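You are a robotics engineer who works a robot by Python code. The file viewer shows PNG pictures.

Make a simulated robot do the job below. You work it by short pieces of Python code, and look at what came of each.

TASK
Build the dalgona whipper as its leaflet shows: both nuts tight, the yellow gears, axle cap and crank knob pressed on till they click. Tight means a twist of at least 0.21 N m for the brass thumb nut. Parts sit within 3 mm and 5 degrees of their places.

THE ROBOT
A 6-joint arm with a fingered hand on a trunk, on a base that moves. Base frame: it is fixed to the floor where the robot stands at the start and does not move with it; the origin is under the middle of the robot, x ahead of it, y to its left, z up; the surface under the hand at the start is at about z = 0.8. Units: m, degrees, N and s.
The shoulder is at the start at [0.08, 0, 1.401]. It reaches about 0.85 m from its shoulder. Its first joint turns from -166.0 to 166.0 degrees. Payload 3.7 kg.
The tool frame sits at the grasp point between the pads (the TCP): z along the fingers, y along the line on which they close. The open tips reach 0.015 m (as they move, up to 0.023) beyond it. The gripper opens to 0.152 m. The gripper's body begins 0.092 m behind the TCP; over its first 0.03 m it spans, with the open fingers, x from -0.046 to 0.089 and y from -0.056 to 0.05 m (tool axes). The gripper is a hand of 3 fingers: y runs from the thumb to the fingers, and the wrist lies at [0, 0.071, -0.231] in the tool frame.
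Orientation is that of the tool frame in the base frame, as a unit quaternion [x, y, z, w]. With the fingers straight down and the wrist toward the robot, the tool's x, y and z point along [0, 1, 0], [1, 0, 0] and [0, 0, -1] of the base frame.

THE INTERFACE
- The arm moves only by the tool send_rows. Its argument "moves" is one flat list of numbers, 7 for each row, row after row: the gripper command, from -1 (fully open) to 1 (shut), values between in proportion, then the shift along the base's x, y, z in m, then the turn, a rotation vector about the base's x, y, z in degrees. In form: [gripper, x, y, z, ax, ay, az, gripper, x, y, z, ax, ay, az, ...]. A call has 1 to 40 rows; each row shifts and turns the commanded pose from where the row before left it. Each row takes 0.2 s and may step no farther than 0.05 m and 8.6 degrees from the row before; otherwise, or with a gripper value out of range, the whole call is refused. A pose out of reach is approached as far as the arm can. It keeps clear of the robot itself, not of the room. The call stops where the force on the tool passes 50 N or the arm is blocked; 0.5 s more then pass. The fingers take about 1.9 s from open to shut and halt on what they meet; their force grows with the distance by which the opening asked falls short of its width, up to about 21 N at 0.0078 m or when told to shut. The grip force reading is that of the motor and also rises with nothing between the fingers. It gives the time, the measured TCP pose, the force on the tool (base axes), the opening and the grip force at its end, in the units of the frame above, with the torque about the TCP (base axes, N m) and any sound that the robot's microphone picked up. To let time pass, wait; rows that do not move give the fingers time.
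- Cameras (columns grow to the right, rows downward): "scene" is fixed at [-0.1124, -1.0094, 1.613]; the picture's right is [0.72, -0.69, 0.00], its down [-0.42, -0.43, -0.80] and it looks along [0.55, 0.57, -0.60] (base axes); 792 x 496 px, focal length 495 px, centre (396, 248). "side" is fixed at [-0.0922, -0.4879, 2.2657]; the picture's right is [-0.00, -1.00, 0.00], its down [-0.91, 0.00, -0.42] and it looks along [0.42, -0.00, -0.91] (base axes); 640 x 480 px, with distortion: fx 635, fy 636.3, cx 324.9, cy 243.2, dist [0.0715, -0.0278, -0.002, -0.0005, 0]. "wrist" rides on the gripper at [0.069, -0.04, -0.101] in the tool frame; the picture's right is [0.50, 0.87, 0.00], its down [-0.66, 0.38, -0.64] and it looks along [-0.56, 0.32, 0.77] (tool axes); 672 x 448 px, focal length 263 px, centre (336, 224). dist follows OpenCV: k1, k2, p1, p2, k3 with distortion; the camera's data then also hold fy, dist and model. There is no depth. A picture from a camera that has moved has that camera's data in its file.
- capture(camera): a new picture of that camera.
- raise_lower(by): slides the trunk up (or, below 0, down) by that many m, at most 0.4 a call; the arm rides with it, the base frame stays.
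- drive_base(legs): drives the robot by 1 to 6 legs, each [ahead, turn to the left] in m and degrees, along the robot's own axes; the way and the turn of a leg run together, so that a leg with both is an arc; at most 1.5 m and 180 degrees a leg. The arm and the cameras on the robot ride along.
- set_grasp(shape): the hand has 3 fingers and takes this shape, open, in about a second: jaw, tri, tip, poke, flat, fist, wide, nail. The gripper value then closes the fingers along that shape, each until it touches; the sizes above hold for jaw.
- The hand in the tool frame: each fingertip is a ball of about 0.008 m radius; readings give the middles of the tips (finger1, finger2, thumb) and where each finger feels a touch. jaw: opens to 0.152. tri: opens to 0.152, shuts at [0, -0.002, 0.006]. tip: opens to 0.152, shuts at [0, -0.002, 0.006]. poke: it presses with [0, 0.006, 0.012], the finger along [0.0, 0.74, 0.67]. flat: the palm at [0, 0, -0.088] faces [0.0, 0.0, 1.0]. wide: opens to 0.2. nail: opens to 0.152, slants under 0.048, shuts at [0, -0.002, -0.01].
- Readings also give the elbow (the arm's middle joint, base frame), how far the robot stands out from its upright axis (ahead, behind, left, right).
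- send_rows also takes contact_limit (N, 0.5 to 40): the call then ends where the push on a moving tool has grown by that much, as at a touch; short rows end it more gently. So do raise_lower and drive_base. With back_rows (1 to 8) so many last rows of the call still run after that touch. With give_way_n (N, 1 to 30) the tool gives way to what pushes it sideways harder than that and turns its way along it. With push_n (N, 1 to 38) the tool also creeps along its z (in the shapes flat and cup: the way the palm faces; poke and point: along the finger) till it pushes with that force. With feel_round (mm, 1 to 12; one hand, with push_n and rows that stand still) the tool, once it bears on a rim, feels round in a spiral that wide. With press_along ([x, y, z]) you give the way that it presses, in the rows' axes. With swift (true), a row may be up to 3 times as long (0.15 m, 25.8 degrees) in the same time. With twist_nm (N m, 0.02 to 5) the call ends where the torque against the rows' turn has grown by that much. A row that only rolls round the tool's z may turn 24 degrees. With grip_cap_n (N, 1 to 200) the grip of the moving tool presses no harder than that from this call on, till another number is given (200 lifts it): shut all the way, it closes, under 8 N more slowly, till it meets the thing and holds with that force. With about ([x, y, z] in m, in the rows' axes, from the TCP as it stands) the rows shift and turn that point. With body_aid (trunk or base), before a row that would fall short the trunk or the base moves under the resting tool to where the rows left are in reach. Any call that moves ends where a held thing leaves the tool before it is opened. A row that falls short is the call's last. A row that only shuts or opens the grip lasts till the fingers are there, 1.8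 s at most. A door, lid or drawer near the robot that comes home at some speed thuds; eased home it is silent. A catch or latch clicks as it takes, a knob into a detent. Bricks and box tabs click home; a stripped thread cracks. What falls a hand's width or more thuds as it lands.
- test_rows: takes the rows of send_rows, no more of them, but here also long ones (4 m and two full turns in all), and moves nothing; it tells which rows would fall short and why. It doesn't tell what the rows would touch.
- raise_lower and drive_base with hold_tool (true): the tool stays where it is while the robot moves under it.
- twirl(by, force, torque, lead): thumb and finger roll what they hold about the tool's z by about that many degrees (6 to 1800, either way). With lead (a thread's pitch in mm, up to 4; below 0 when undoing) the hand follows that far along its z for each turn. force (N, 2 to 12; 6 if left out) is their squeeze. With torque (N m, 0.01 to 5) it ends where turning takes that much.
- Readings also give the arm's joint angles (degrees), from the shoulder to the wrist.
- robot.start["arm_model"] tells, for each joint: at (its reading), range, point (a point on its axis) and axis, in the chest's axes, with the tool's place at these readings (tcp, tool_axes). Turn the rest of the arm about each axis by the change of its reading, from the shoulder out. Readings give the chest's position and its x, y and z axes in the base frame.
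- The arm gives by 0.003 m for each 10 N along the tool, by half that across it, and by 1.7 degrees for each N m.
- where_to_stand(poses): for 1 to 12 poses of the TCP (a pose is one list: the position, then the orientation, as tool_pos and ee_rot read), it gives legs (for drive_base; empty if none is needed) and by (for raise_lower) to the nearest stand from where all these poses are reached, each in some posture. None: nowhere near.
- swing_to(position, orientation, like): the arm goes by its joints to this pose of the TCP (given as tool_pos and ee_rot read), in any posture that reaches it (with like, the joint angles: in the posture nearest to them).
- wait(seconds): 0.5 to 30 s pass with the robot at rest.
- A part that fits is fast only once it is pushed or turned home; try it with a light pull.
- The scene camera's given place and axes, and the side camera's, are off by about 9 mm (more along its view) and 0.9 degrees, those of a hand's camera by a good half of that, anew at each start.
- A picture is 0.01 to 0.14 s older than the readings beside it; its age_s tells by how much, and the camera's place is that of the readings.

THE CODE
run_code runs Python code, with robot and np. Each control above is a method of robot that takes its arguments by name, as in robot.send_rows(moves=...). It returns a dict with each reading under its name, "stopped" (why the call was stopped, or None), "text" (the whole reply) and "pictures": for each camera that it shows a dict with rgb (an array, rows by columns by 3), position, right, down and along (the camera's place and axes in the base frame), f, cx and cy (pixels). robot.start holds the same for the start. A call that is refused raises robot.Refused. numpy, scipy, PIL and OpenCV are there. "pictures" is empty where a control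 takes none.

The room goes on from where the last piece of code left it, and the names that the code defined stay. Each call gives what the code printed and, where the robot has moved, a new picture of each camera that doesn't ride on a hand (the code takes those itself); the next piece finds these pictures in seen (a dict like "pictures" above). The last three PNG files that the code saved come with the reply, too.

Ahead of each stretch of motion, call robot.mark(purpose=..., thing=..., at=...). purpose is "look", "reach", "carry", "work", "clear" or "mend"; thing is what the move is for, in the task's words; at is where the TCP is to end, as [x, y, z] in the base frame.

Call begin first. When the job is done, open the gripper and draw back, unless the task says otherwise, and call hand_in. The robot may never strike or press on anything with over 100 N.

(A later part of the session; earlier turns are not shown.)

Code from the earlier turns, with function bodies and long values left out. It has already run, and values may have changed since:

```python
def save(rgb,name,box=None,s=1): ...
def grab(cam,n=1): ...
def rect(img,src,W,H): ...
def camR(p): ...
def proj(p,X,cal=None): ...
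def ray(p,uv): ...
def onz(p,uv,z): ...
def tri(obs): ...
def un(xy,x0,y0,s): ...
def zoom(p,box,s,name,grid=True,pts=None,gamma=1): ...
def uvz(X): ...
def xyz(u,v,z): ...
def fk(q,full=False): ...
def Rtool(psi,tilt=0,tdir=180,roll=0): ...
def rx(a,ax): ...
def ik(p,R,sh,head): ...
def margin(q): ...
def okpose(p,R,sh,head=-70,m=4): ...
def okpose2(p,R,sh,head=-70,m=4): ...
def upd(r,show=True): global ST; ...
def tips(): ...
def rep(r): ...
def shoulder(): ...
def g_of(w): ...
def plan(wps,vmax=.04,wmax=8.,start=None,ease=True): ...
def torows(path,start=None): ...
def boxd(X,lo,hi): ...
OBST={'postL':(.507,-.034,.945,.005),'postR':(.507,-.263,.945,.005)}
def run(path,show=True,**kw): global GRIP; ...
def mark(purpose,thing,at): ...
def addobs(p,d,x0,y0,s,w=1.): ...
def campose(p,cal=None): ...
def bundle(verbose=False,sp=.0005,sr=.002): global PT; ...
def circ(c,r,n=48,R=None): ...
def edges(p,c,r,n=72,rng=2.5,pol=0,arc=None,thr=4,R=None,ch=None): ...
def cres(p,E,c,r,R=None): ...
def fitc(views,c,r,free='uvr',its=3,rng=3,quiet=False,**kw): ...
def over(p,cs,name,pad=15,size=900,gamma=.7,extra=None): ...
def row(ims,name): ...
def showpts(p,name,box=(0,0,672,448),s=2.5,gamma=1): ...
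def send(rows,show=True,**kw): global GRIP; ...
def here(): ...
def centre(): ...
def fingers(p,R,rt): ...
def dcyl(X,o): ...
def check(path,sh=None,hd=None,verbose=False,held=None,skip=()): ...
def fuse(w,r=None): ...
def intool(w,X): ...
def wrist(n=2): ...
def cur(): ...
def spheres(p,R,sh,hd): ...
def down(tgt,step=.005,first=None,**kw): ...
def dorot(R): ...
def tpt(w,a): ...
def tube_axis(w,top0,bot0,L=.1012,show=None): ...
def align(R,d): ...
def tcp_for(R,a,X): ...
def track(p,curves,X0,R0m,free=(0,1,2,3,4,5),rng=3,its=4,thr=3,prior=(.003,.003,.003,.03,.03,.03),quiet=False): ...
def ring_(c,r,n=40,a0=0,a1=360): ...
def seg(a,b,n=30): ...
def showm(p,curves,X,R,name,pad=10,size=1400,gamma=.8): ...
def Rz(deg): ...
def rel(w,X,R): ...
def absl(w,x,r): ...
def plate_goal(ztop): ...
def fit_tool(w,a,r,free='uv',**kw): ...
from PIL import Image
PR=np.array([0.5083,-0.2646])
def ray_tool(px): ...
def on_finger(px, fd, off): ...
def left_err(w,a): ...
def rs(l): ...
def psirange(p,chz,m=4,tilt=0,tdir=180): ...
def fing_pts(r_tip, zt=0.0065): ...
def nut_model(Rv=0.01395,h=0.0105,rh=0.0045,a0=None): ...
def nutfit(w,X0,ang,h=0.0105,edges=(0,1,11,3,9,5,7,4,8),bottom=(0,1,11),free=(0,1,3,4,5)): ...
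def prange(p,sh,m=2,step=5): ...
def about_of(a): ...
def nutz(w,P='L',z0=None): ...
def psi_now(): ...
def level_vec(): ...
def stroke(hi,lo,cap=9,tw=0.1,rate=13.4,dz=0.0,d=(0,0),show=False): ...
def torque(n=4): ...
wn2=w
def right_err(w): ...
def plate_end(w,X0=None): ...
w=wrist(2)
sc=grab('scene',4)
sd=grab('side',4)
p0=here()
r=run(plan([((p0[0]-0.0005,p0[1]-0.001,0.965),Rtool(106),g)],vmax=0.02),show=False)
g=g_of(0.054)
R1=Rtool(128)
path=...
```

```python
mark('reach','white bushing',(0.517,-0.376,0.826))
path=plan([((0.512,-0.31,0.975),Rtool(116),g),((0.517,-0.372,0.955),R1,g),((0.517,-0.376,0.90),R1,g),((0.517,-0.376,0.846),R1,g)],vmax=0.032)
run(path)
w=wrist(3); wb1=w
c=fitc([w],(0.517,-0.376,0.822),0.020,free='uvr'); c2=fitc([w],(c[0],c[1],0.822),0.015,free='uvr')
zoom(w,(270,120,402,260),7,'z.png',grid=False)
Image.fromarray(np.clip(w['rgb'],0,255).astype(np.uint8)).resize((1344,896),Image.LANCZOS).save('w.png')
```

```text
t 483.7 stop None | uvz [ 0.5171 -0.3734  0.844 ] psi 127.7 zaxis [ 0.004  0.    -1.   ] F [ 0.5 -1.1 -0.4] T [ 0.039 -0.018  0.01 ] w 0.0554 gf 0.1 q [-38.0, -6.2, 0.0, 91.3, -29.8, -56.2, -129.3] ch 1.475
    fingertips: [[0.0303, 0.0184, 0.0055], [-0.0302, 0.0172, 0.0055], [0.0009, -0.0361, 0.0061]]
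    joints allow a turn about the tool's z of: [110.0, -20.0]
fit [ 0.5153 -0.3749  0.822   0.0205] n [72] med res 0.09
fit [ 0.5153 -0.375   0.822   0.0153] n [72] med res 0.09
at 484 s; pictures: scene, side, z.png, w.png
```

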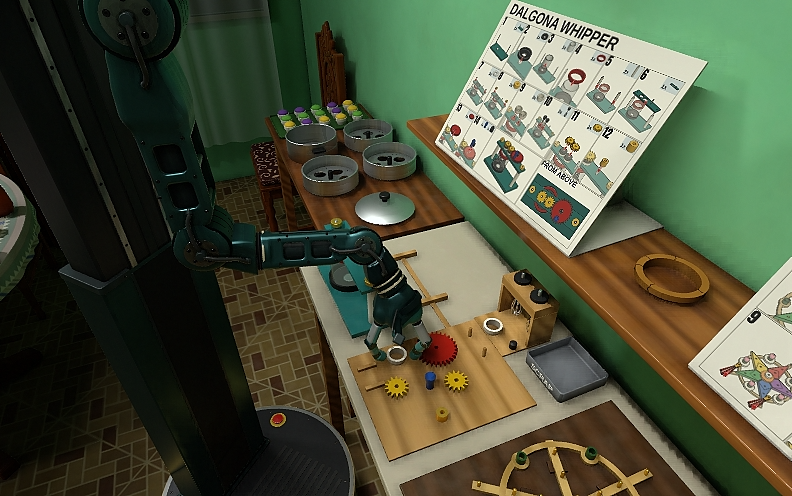

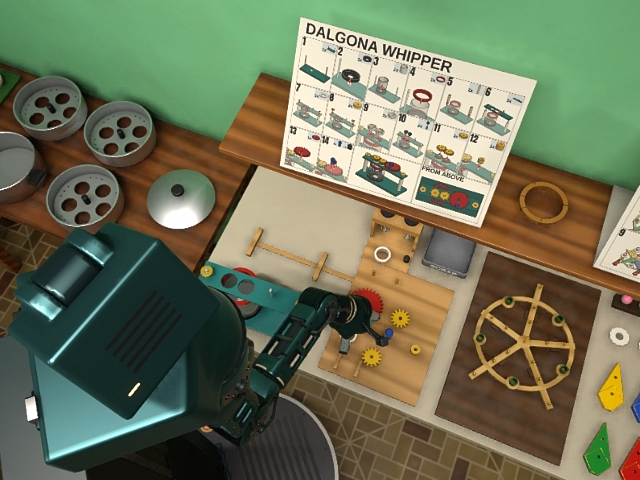

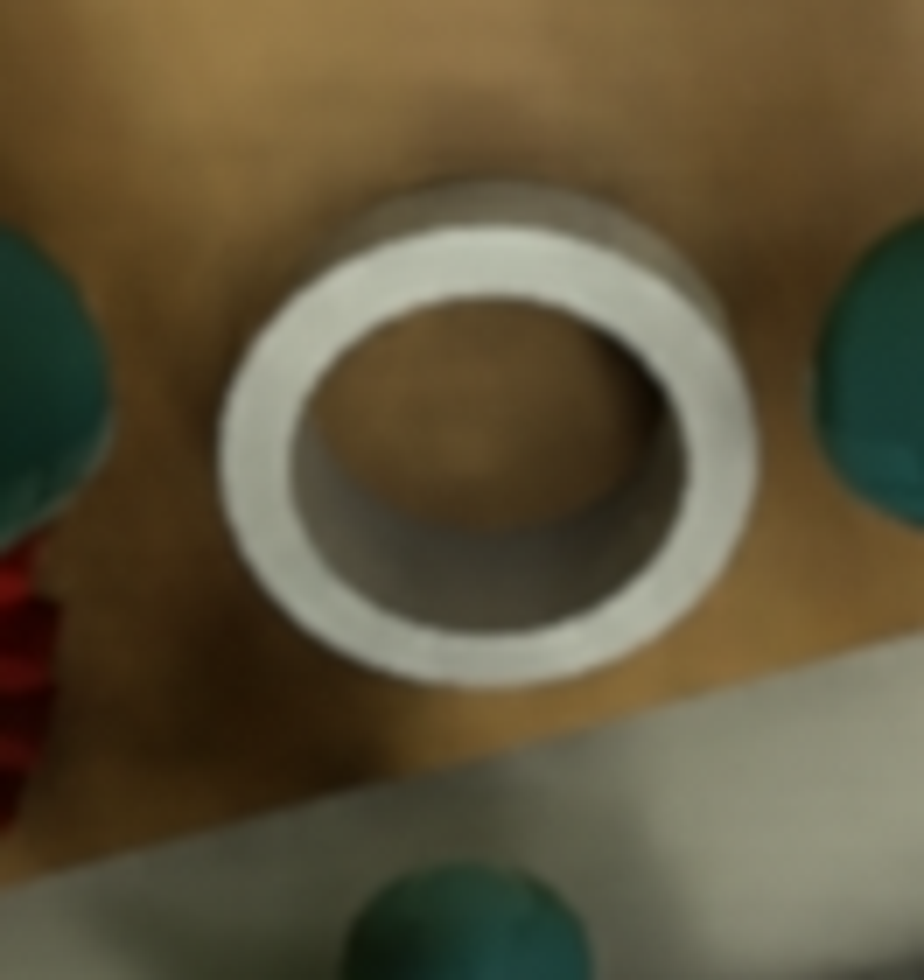

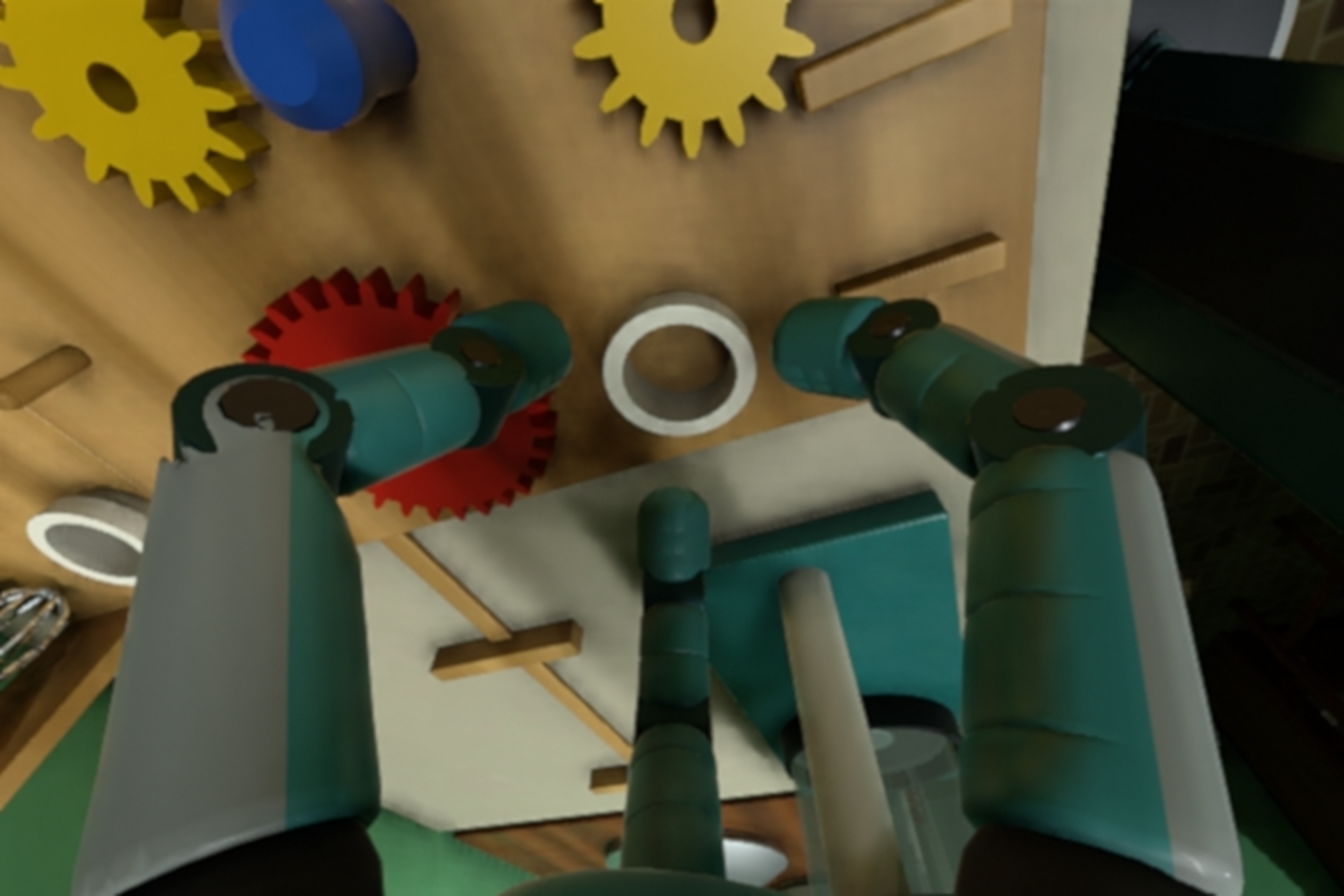

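```python
for zt in (0.8195,0.8205,0.822):
    c=fitc([w],(0.5153,-0.375,zt),0.0205,free='uvr',quiet=True); ci=fitc([w],(c[0],c[1],zt),0.0153,free='uvr',quiet=True)
    cam=uvz(np.array(w['position'])); d=np.array(c[:2])-cam[:2]; d/=np.linalg.norm(d)
    ys=[proj(w,xyz(*(np.array(c[:2])+ci[3]*d),z))[1] for z in (0.805,0.807,0.809)]
    yo=[proj(w,xyz(*(np.array(c[:2])-0.0183*d),z))[1] for z in (0.805,0.807,0.809)]
    print(zt,c,ci[3],np.round(ys,1),'seen',120+533/7-0.5,np.round(yo,1),'seen',120+178/7-0.5)
for z in (0.8075,0.812): print([np.round(uvz(onz(w,(a/2,b/2),z)),4) for a,b in [(835,290),(838,297),(1003,240),(1005,268),(990,233)]])
print([np.round(uvz(t),4) for t in tips()])
```

```text
0.8195 [ 0.5159 -0.3734  0.8195  0.021 ] 0.015577896684905397 [196.5 198.3 200.2] seen 195.64285714285714 [145.  146.5 148.1] seen 144.92857142857142
0.8205 [ 0.5156 -0.374   0.8205  0.0208] 0.015450221956700464 [195.5 197.3 199.2] seen 195.64285714285714 [143.9 145.4 147. ] seen 144.92857142857142
0.822 [ 0.5153 -0.3749  0.822   0.0206] 0.015261026831794387 [194.  195.8 197.6] seen 195.64285714285714 [142.2 143.7 145.3] seen 144.92857142857142
[array([ 0.4697, -0.3755,  0.8075]), array([ 0.4694, -0.3732,  0.8075]), array([ 0.4282, -0.3726,  0.8075]), array([ 0.4278, -0.3647,  0.8075]), array([ 0.4311, -0.3757,  0.8075])]
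[array([ 0.4703, -0.3778,  0.812 ]), array([ 0.47  , -0.3756,  0.812 ]), array([ 0.4301, -0.375 ,  0.812 ]), array([ 0.4297, -0.3674,  0.812 ]), array([ 0.433, -0.378,  0.812])]
[array([ 0.4821, -0.3781,  0.8382]), array([ 0.5306, -0.342 ,  0.8385]), array([ 0.5387, -0.4031,  0.8378])]
at 484 s; pictures: none, as the robot has not moved
```

```python
g=g_of(0.052)
A=tpt(w,np.array([0.0,-0.0002,0.023])); e=np.array([0.5155,-0.3745])-A[:2]; print(e)
dz=0.8262-tpt(w,np.zeros(3))[2]
send([(g,(e[0],e[1],dz*0.5)),(g,(0,0,dz*0.35)),(g,(0,0,dz*0.15))])
w=wrist(3)
c=fitc([w],(0.5155,-0.3745,0.8212),0.0207,free='uvz')
print(intool(w,c[:3]), centre())
```

```text
[-0.002  -0.0003]
t 484.6 stop None | uvz [ 0.5153 -0.3742  0.8269] psi 127.7 zaxis [ 0.003 -0.001 -1.   ] F [ 0.8 -0.4 -0.2] T [-0.019 -0.007 -0.02 ] w 0.0498 gf 0.1 q [-37.9, -5.8, 0.0, 87.0, -31.2, -52.8, -127.0] ch 1.475
    fingertips: [[0.0291, 0.0168, 0.0056], [-0.0295, 0.0173, 0.0054], [0.0001, -0.0355, 0.0067]]
    joints allow a turn about the tool's z of: [320.0, -20.0]
fit [ 0.5167 -0.3749  0.8212  0.0207] n [72] med res 0.10
[-0.0003 -0.0006  0.0054] (array([-0.0004, -0.0011,  0.0059]), np.float64(0.03444517091195368))
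at 485 s; pictures: scene, side
```

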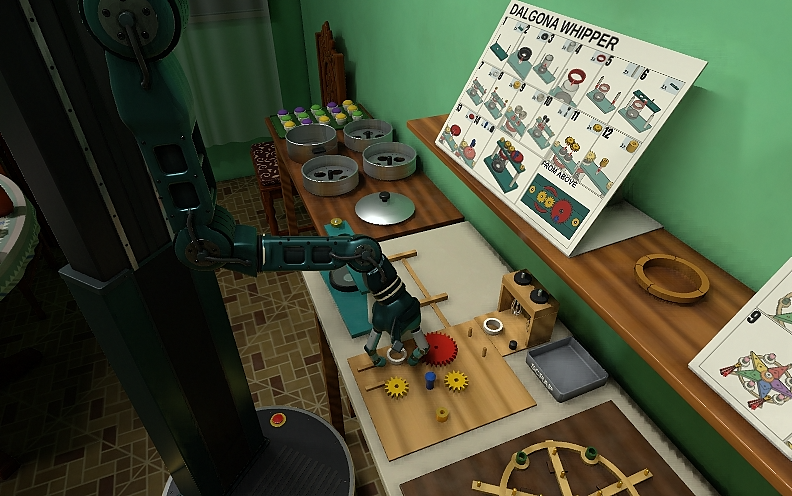

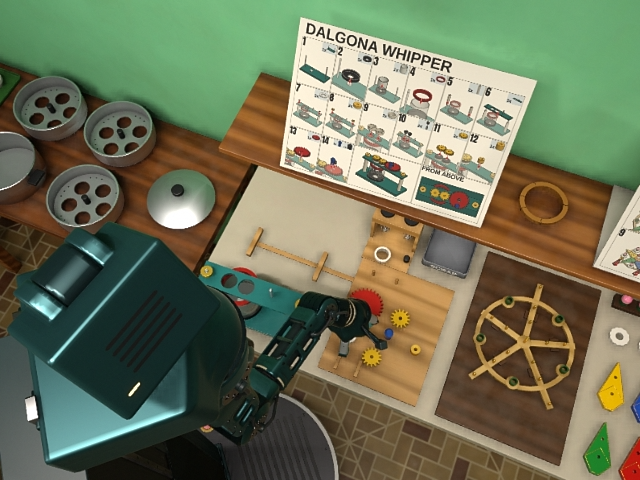

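```python
send([(g_of(0.047),(0,0,-0.0011)),(1,(0,0,0)),(1,(0,0,0)),(1,(0,0,0))],grip_cap_n=6)
mark('carry','white bushing into left hole',(0.5094,-0.088,0.94))
send([(None,(0,0,0.005)),(None,(0,0,0.012)),(None,(0,0,0.02))])
def bush_pose(w,a0,quiet=True):
    C=[ring_((0,0,0),0.0207,48),ring_((0,0,0),0.0154,40)]
    X0u=np.array(tpt(w,np.array(a0))); cam=uvz(np.array(w['position'])); ang=np.degrees(np.arctan2(cam[1]-X0u[1],cam[0]-X0u[0]))
    C=[ring_((0,0,0),0.0207,10,-30,30),ring_((0,0,0),0.0207,12,92,152),ring_((0,0,0),0.0207,12,208,268),ring_((0,0,0),0.0154,40),ring_((0,0,-0.0143),0.0154,16,130,230)]
    X,Rm=track(w,C,xyz(*X0u),Rz(ang),free=(0,1,2,3,4),rng=3,prior=(0.003,0.003,0.003,0.2,0.2,0.2),quiet=quiet)[:2]
    top=uvz(X); n=uvz(Rm[:,2]); bot=top-0.0143*n
    print('top',np.round(top,4),'in tool',np.round(intool(w,top),4),'tilt',np.round(np.degrees(n[:2]),1),'bottom',np.round(bot,4))
    return top,n,bot,C,X,Rm
bush_pose(w,(-0.0003,-0.0006,0.0054))
w=wrist(3); res=bush_pose(w,(0,0,0.0045)); showm(w,*res[3:],'m.png',size=900,pad=20)
```

```text
t 485.8 stop None | uvz [ 0.5138 -0.3751  0.8254] psi 127.7 zaxis [ 0.004 -0.003 -1.   ] F [ 0.2 -0.  -0.7] T [ 0.006  0.013 -0.04 ] w 0.0373 gf 6.0 q [-37.9, -5.9, 0.0, 86.9, -31.3, -52.6, -126.8] ch 1.475
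    mean force: [-0.07, -0.31, 0.38]
    fingertips: [[0.0228, 0.0136, 0.0053], [-0.0212, 0.0122, 0.0059], [-0.0008, -0.0267, 0.0061]]
    touch: [[0.0171, 0.0107, 0.0057], [-0.0169, 0.0083, 0.0062], [-0.0004, -0.0201, 0.0064]]
    joints allow a turn about the tool's z of: [320.0, -20.0]
t 487.5 stop None | uvz [ 0.5146 -0.3741  0.8635] psi 127.7 zaxis [ 0.004 -0.003 -1.   ] F [-0.1  0.1 -0.1] T [-0.001  0.032  0.02 ] w 0.0373 gf 5.8 q [-37.9, -7.2, 0.0, 96.5, -28.5, -59.7, -131.8] ch 1.475
    fingertips: [[0.0228, 0.0136, 0.0053], [-0.0212, 0.0122, 0.0059], [-0.0008, -0.0267, 0.0061]]
    touch: [[0.0175, 0.01, 0.006], [-0.0163, 0.0086, 0.0058], [-0.0007, -0.0202, 0.0057]]
    joints allow a turn about the tool's z of: [90.0, -20.0]
top [ 0.5167 -0.3751  0.8213] in tool [-0.0002 -0.0008  0.0052] tilt [0.2 0.2] bottom [ 0.5166 -0.3751  0.807 ]
top [ 0.5159 -0.3754  0.8604] in tool [ 0.0003 -0.001   0.0027] tilt [1. 2.] bottom [ 0.5157 -0.3759  0.8461]
at 488 s; pictures: scene, side, m.png
```

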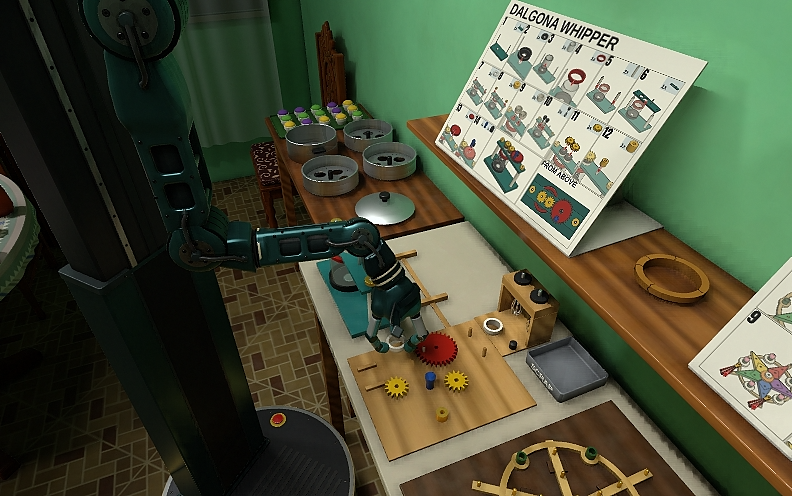

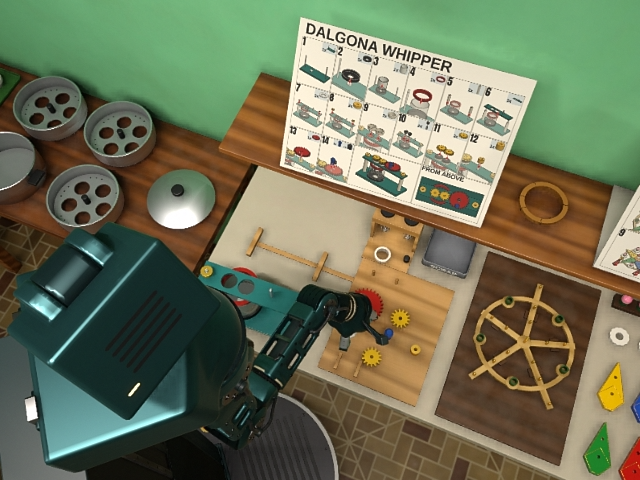

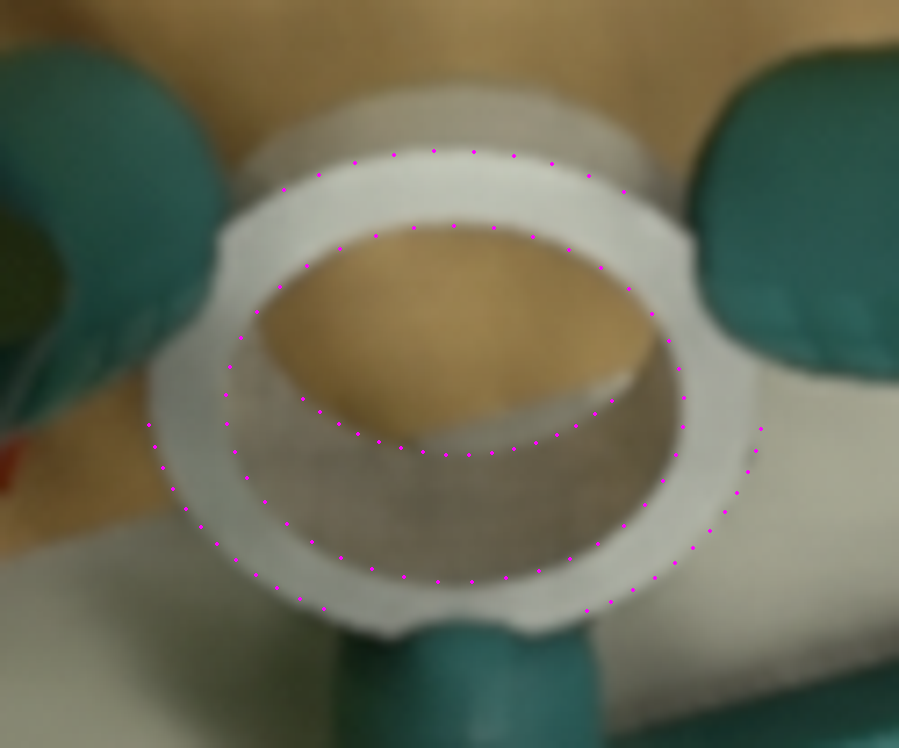

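```python
Rc=cur()[1]; n_tool=Rc.T@(res[5][:,2]); print(n_tool)
ba=np.array(intool(w,res[2])); print(ba)
def lev(R,n_tool):
    n=R@n_tool; ax=np.cross(n,[0,0,1.0]); s=np.linalg.norm(ax)
    from scipy.spatial.transform import Rotation as Ro
    return Ro.from_rotvec(ax/s*np.arcsin(s)).as_matrix()@R if s>1e-6 else R
n_tool=n_tool*np.array([0.8,0.8,1]); n_tool/=np.linalg.norm(n_tool)
R2=lev(Rtool(187),n_tool)
H1=np.array([0.5094,-0.0882]); H2=np.array([0.5092,-0.1302])
t=tcp_for(R2,ba,np.array([H1[0],H1[1],0.9305])); print(t)
path=plan([((0.522,-0.378,0.93),None,1),((0.545,-0.33,0.985),Rtool(138),1),((0.55,-0.19,1.0),Rtool(165),1),((t[0]+0.002,t[1]-0.004,0.985),R2,1),((t[0],t[1],t[2]+0.012),R2,1),(t,R2,1)],vmax=0.036)
check(path)
```

```text
[-0.0386  0.0138 -0.9992]
[ 0.0008 -0.0012  0.017 ]
(np.float64(0.5083934550094433), np.float64(-0.088024890508515), np.float64(0.9475158386530008))
rows 14 min shelf,table,obst,margin [ 0.088  0.118  0.007 20.531] {'plate': 0.007, 'nutL': 0.014} max dq [6. 2. 0. 7. 2. 7. 5.] end q [ -87.   -4.    0.  112.  -18.  -73. -150.]
at 488 s; pictures: none, as the robot has not moved
```

```python
run(path)
w=wrist(3); res=bush_pose(w,(0.0003,-0.001,0.003))
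h2=fitc([w],(H2[0],H2[1],0.9245),0.0187,free='uvz')
print('err',np.array([h2[0]+0.0002,h2[1]+0.042])-res[2][:2])
over(w,[((h2[0]+0.0002,h2[1]+0.042,h2[2]),0.0187),(tuple(h2[:3]),0.0187)],'m.png')
```

```text
t 490.8 stop None | uvz [ 0.5074 -0.088   0.9472] psi -173.0 zaxis [-0.018  0.028 -0.999] F [0.1 0.4 1.2] T [-0.02   0.025  0.02 ] w 0.0373 gf 6.2 q [-86.8, -3.8, 0.0, 111.5, -17.9, -72.7, -149.7] ch 1.475
    fingertips: [[0.0228, 0.0136, 0.0053], [-0.0212, 0.0122, 0.0059], [-0.0001, -0.0259, 0.0054]]
    touch: [[0.0168, 0.0096, 0.0056], [-0.0172, 0.009, 0.0056], [0.0004, -0.0208, 0.0062]]
    joints allow a turn about the tool's z of: [70.0, -10.0]
top [ 0.5086 -0.0878  0.944 ] in tool [-0.     -0.0011  0.0028] tilt [ 0.7 -0.1] bottom [ 0.5084 -0.0877  0.9297]
fit [ 0.5098 -0.1298  0.9253  0.0187] n [57] med res 0.18
err [ 0.0016 -0.0001]
Traceback (most recent call last):
  File "code163", line 5, in <module>
    over(w,[((h2[0]+0.0002,h2[1]+0.042,h2[2]),0.0187),(tuple(h2[:3]),0.0187)],'m.png')
    ~~~~^^^^^^^^^^^^^^^^^^^^^^^^^^^^^^^^^^^^^^^^^^^^^^^^^^^^^^^^^^^^^^^^^^^^^^^^^^^^^^
  File "code19", line 44, in over
    pts=np.vstack([proj(p,circ(c[:3],c[3],40)) for c in cs]+([proj(p,np.atleast_2d(extra))] if extra is not None else []))
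                                     ~^^^
IndexError: tuple index out of range
at 491 s; pictures: scene, side
```

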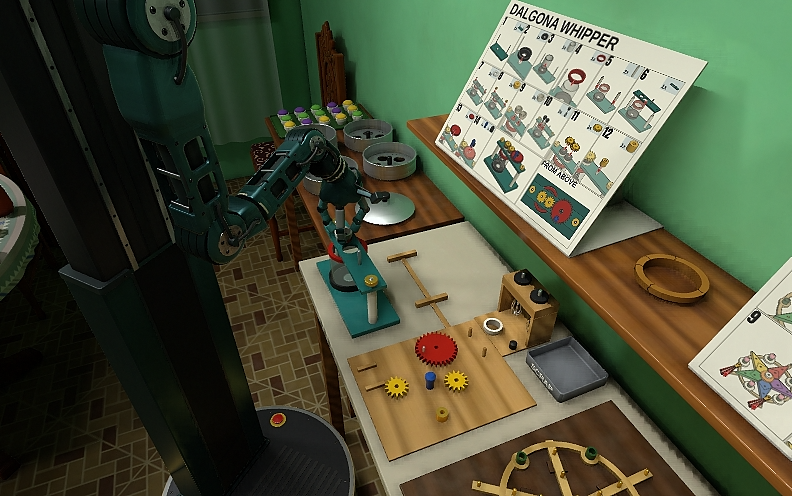

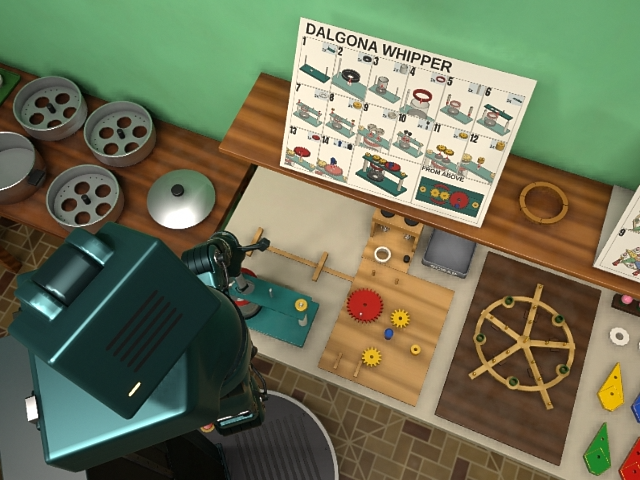

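```python
send([(None,(0.001,0,-0.001)),(None,(0.0002,0,-0.0015)),(None,(0,0,-0.0008))],contact_limit=2)
w=wrist(3); res=bush_pose(w,(0.0,-0.001,0.003))
h2=fitc([w],(H2[0],H2[1],0.9245),0.0187,free='uvz')
print('err',np.array([h2[0]+0.0002,h2[1]+0.042])-res[2][:2])
over(w,[(h2[0]+0.0002,h2[1]+0.042,h2[2],0.0187),(*res[2],0.0183)],'m.png',pad=25)
```

```text
t 491.6 stop None | uvz [ 0.5086 -0.0887  0.9441] psi -173.0 zaxis [-0.017  0.026 -1.   ] F [ 0.  -0.3 -0.9] T [-0.033  0.03  -0.03 ] w 0.0373 gf 6.0 q [-86.4, -3.7, 0.0, 110.8, -17.8, -72.0, -149.8] ch 1.475
    fingertips: [[0.0228, 0.0136, 0.0053], [-0.0212, 0.0122, 0.0059], [-0.0001, -0.0259, 0.0054]]
    touch: [[0.0172, 0.0111, 0.0064], [-0.0162, 0.0082, 0.0059], [-0.0001, -0.0206, 0.0056]]
    joints allow a turn about the tool's z of: [70.0, -10.0]
top [ 0.5106 -0.0895  0.9419] in tool [ 0.0007 -0.0014  0.002 ] tilt [-0.6  0.6] bottom [ 0.5108 -0.0897  0.9276]
fit [ 0.5095 -0.1303  0.9249  0.0187] n [54] med res 0.21
err [-0.0011  0.0014]
at 492 s; pictures: scene, side, m.png
```

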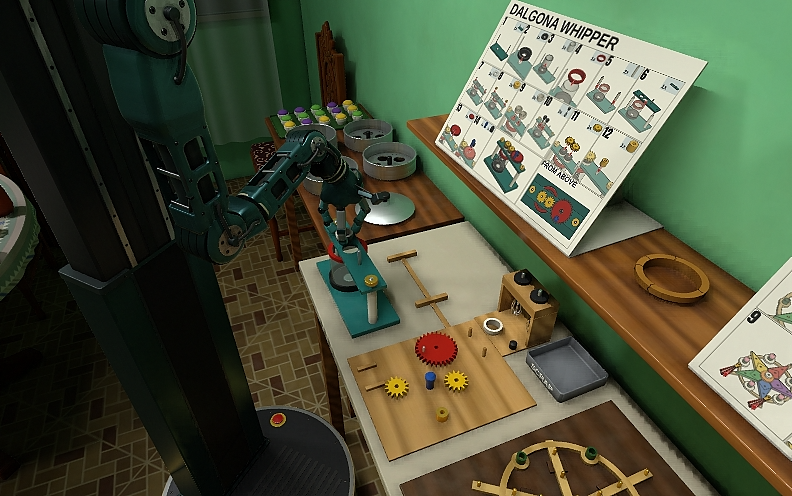

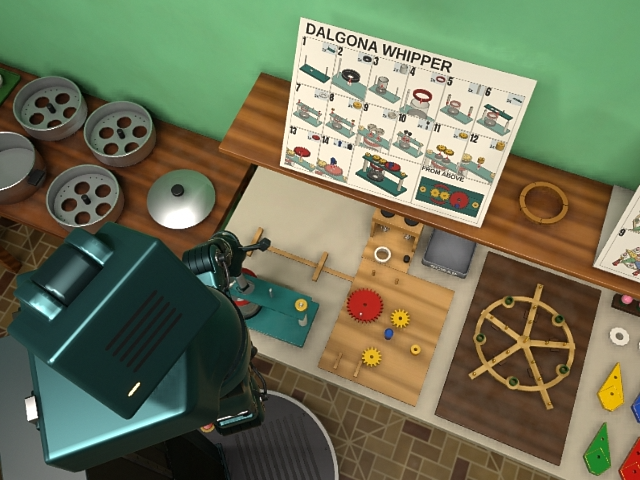

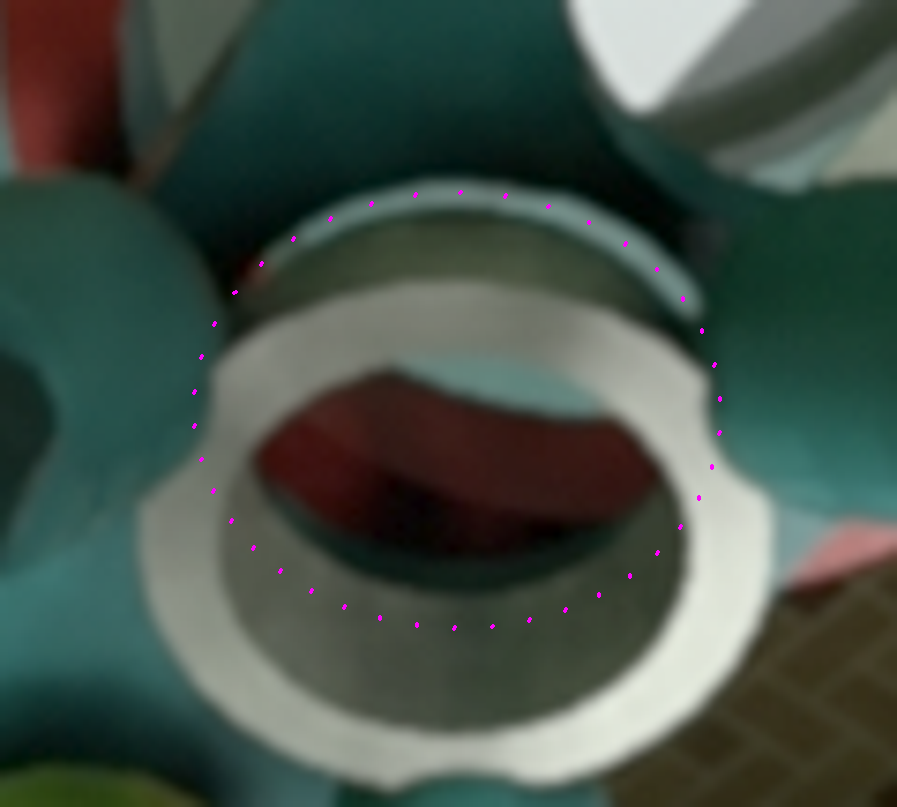

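```python
send([(None,(-0.0002,0.0002,-0.001))]+[(None,(0,0,-0.001))]*5,contact_limit=2)
w=wrist(3); res=bush_pose(w,(0.0,-0.001,0.003))
h2=fitc([w],(H2[0],H2[1],0.9245),0.0187,free='uvz')
print('err',np.array([h2[0]+0.0002,h2[1]+0.042])-res[2][:2])
over(w,[(h2[0]+0.0002,h2[1]+0.042,h2[2],0.0187)],'m.png',pad=25)
```

```text
t 493.6 stop stopped in row 6: the force on the tool changed by as much as was asked; the commanded pose now lies on the row's line, as far along as the tool got | uvz [ 0.5087 -0.0892  0.9394] psi -173.0 zaxis [-0.017  0.026 -1.   ] F [ 0.   1.3 -0.9] T [-0.016  0.015  0.03 ] w 0.0354 gf 6.0 q [-86.4, -3.9, 0.0, 109.9, -17.9, -70.9, -149.4] ch 1.475
    fingertips: [[0.0199, 0.0103, 0.005], [-0.0198, 0.0107, 0.0053], [-0.0006, -0.0226, 0.005]]
    touch: [[0.017, 0.0095, 0.0037], [-0.0169, 0.0097, 0.0042], [0.0001, -0.0196, 0.0057]]
    joints allow a turn about the tool's z of: [70.0, -10.0]
    stopped in row 6: the force on the tool changed by as much as was asked; the commanded pose now lies on the row's line, as far along as the tool got
top [ 0.5099 -0.0898  0.9381] in tool [ 0.0011 -0.0011  0.0016] tilt [-1.   0.6] bottom [ 0.5102 -0.0899  0.9238]
fit [ 0.5095 -0.1298  0.9258  0.0187] n [53] med res 0.10
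err [-0.0005  0.0021]
at 494 s; pictures: scene, side, m.png
```

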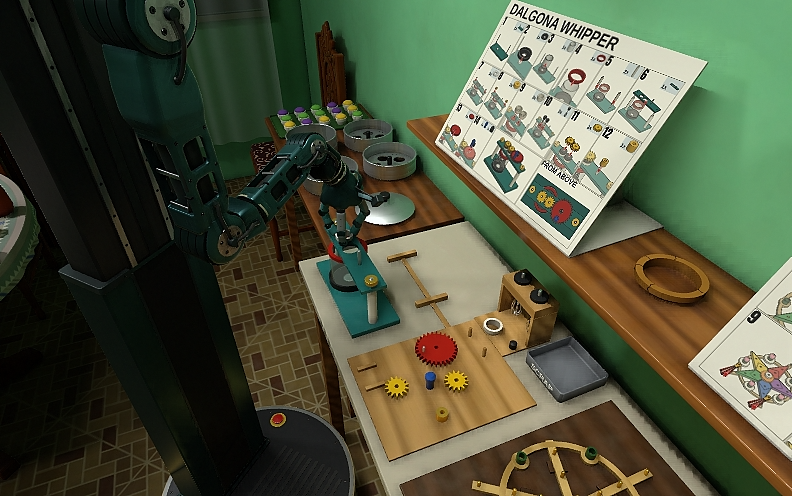

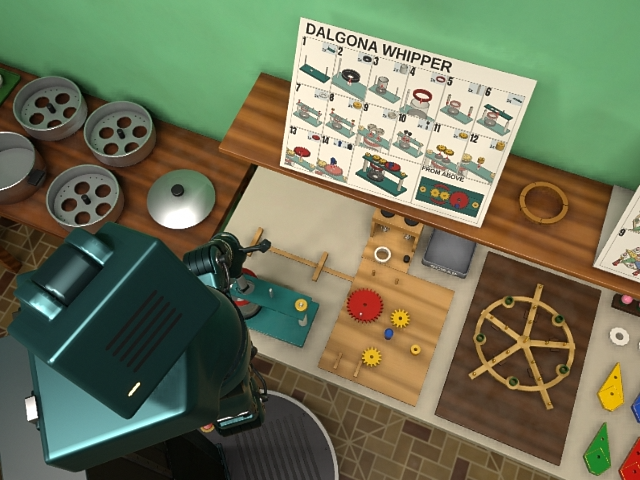

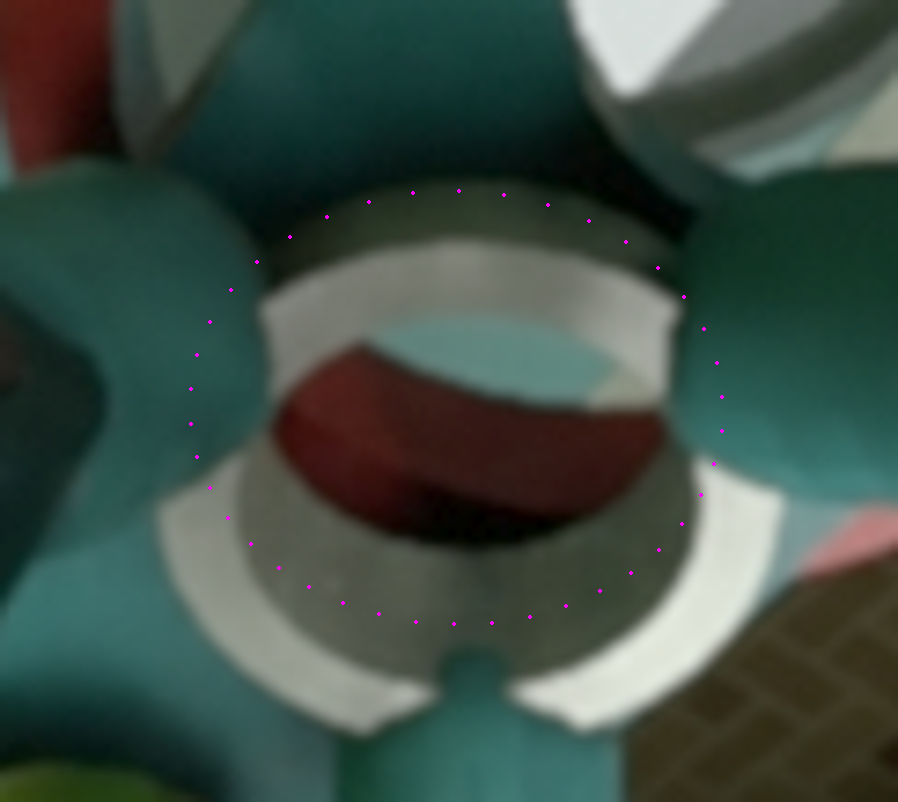

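```python
g=g_of(0.05)
r=send([(g,(0,0,0))])
w=wrist(3)
h2=fitc([w],(H2[0],H2[1],0.9245),0.0187,free='uvz')
over(w,[(h2[0]+0.0002,h2[1]+0.042,h2[2]+0.004,0.0207)],'m.png',pad=25)
print(r['text'][-200:])
```

```text
t 495.0 stop None | uvz [ 0.5089 -0.0892  0.9404] psi -173.0 zaxis [-0.018  0.025 -1.   ] F [-1.1 -0.7  5.3] T [-0.103  0.132  0.03 ] w 0.0497 gf 0.0 q [-86.4, -3.8, 0.0, 110.0, -17.9, -71.2, -149.5] ch 1.475
    mean force: [-0.22, 0.07, 1.37]
    fingertips: [[0.0291, 0.0172, 0.0058], [-0.0286, 0.0156, 0.0058], [-0.0005, -0.0333, 0.006]]
    joints allow a turn about the tool's z of: [70.0, -10.0]
fit [ 0.5099 -0.1299  0.925   0.0187] n [50] med res 0.21
eading: [0.0888, -0.2521, -70.9]
stands out: [0.268, 0.268, 0.4, 0.304]
chest position: [0.0876, -0.2513, 1.4747]
chest axes: [[0.3342, -0.9425, 0.0001], [0.9425, 0.3342, 0.0004], [-0.0004, 0.0, 1.0]]
at 495 s; pictures: scene, side, m.png
```

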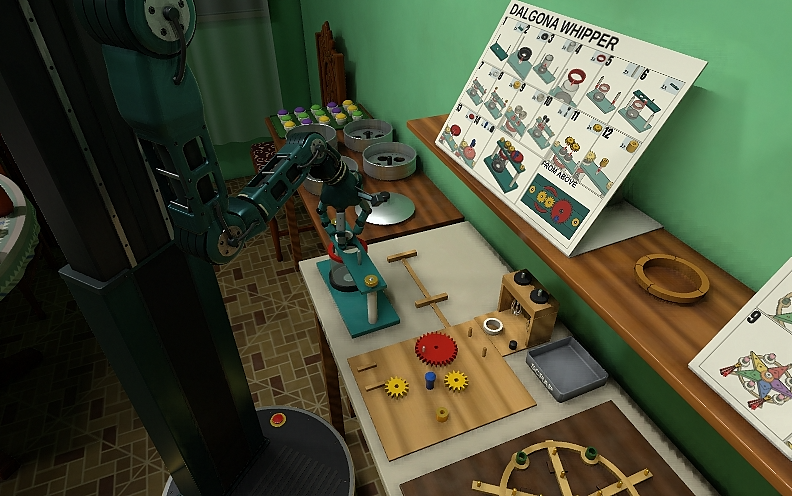

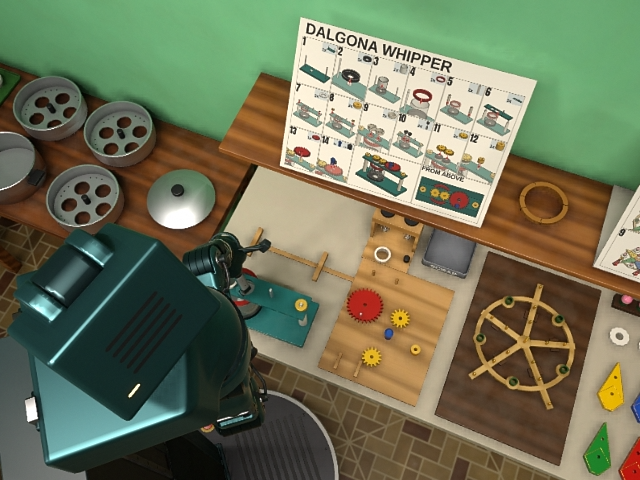

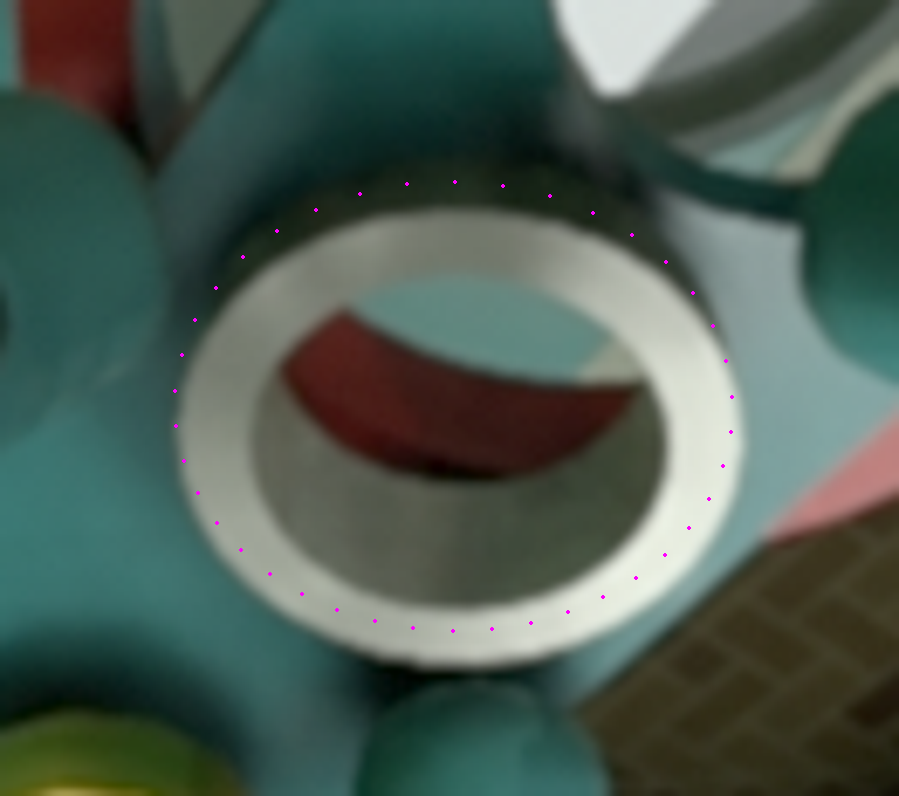

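```python
mark('work','white bushing in left hole',(H1[0],H1[1],0.944))
lv=level_vec()
send([(g,(0.0003,0.0004,0.008),(lv[0]/2,lv[1]/2,0)),(g,(0.0003,0.0004,0.006),(lv[0]/2,lv[1]/2,0))])
w=wrist(3)
h2=fitc([w],(H2[0],H2[1],0.9245),0.0187,free='uvz')
for z in (0.929,0.933):
    c=fitc([w],(H1[0],H1[1],z),0.0207,free='uvz')
res=bush_pose(w,intool(w,c[:3]))
over(w,[(h2[0]+0.0002,h2[1]+0.042,h2[2]+0.004,0.0207)],'m.png',pad=25)
```

```text
t 496.2 stop None | uvz [ 0.5097 -0.0883  0.9531] psi -173.0 zaxis [ 0.005  0.004 -1.   ] F [-0.6 -0.5  0.7] T [-0.007  0.019  0.01 ] w 0.0495 gf 0.1 q [-88.1, -3.5, 0.0, 112.4, -20.3, -73.8, -149.3] ch 1.475
    fingertips: [[0.03, 0.0168, 0.0072], [-0.0286, 0.0156, 0.0058], [-0.0005, -0.0333, 0.006]]
    joints allow a turn about the tool's z of: [70.0, -10.0]
fit [ 0.5104 -0.1297  0.924   0.0187] n [58] med res 0.19
fit [ 0.5098 -0.0876  0.9308  0.0207] n [72] med res 0.10
fit [ 0.5098 -0.0876  0.9308  0.0207] n [72] med res 0.10
top [ 0.5105 -0.0884  0.9322] in tool [ 0.0004 -0.0003  0.0205] tilt [-1.2  2.2] bottom [ 0.5108 -0.089   0.9179]
at 496 s; pictures: scene, side, m.png
```

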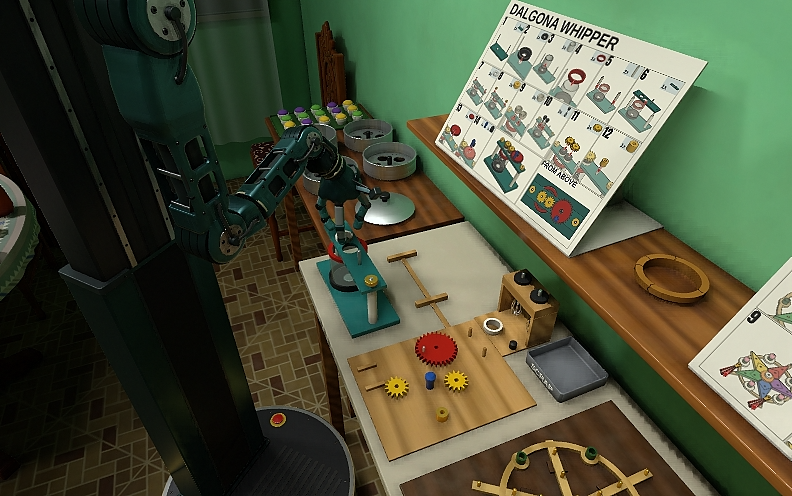

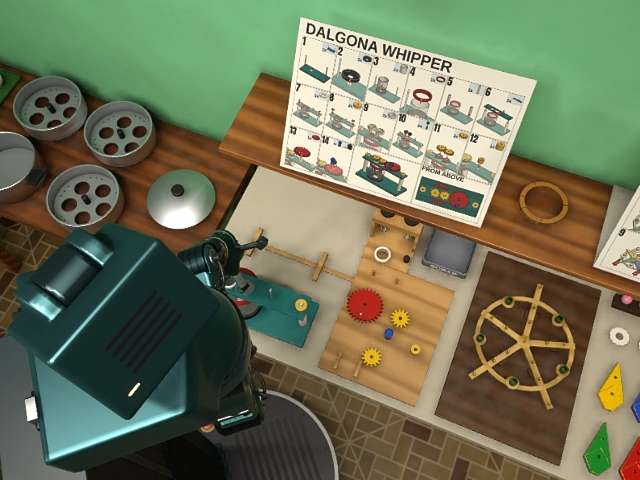

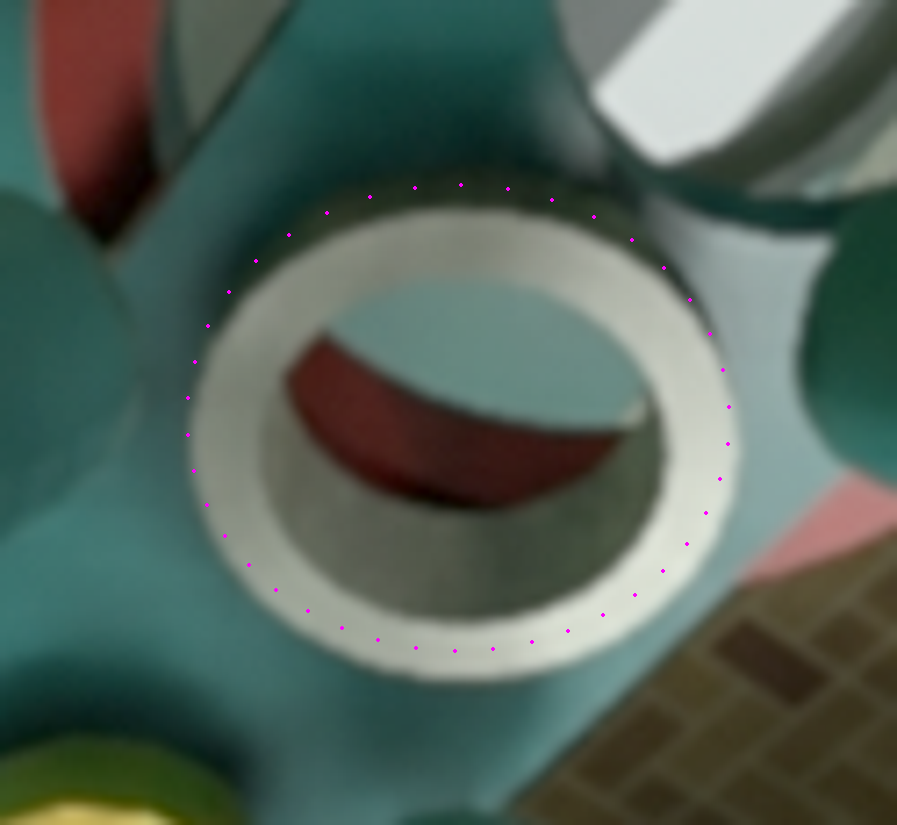

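```python
zoom(wb1,(5,235,85,300),12,'z1.png',grid=False,gamma=0.7)
zoom(wn2,(235,318,297,368),15,'z2.png',grid=False,gamma=0.7)
sc=grab('scene',4); zoom(sc,(325,215,375,260),18,'z3.png',grid=False,gamma=0.7)
```

```text
at 496 s; pictures: z1.png, z2.png, z3.png
```

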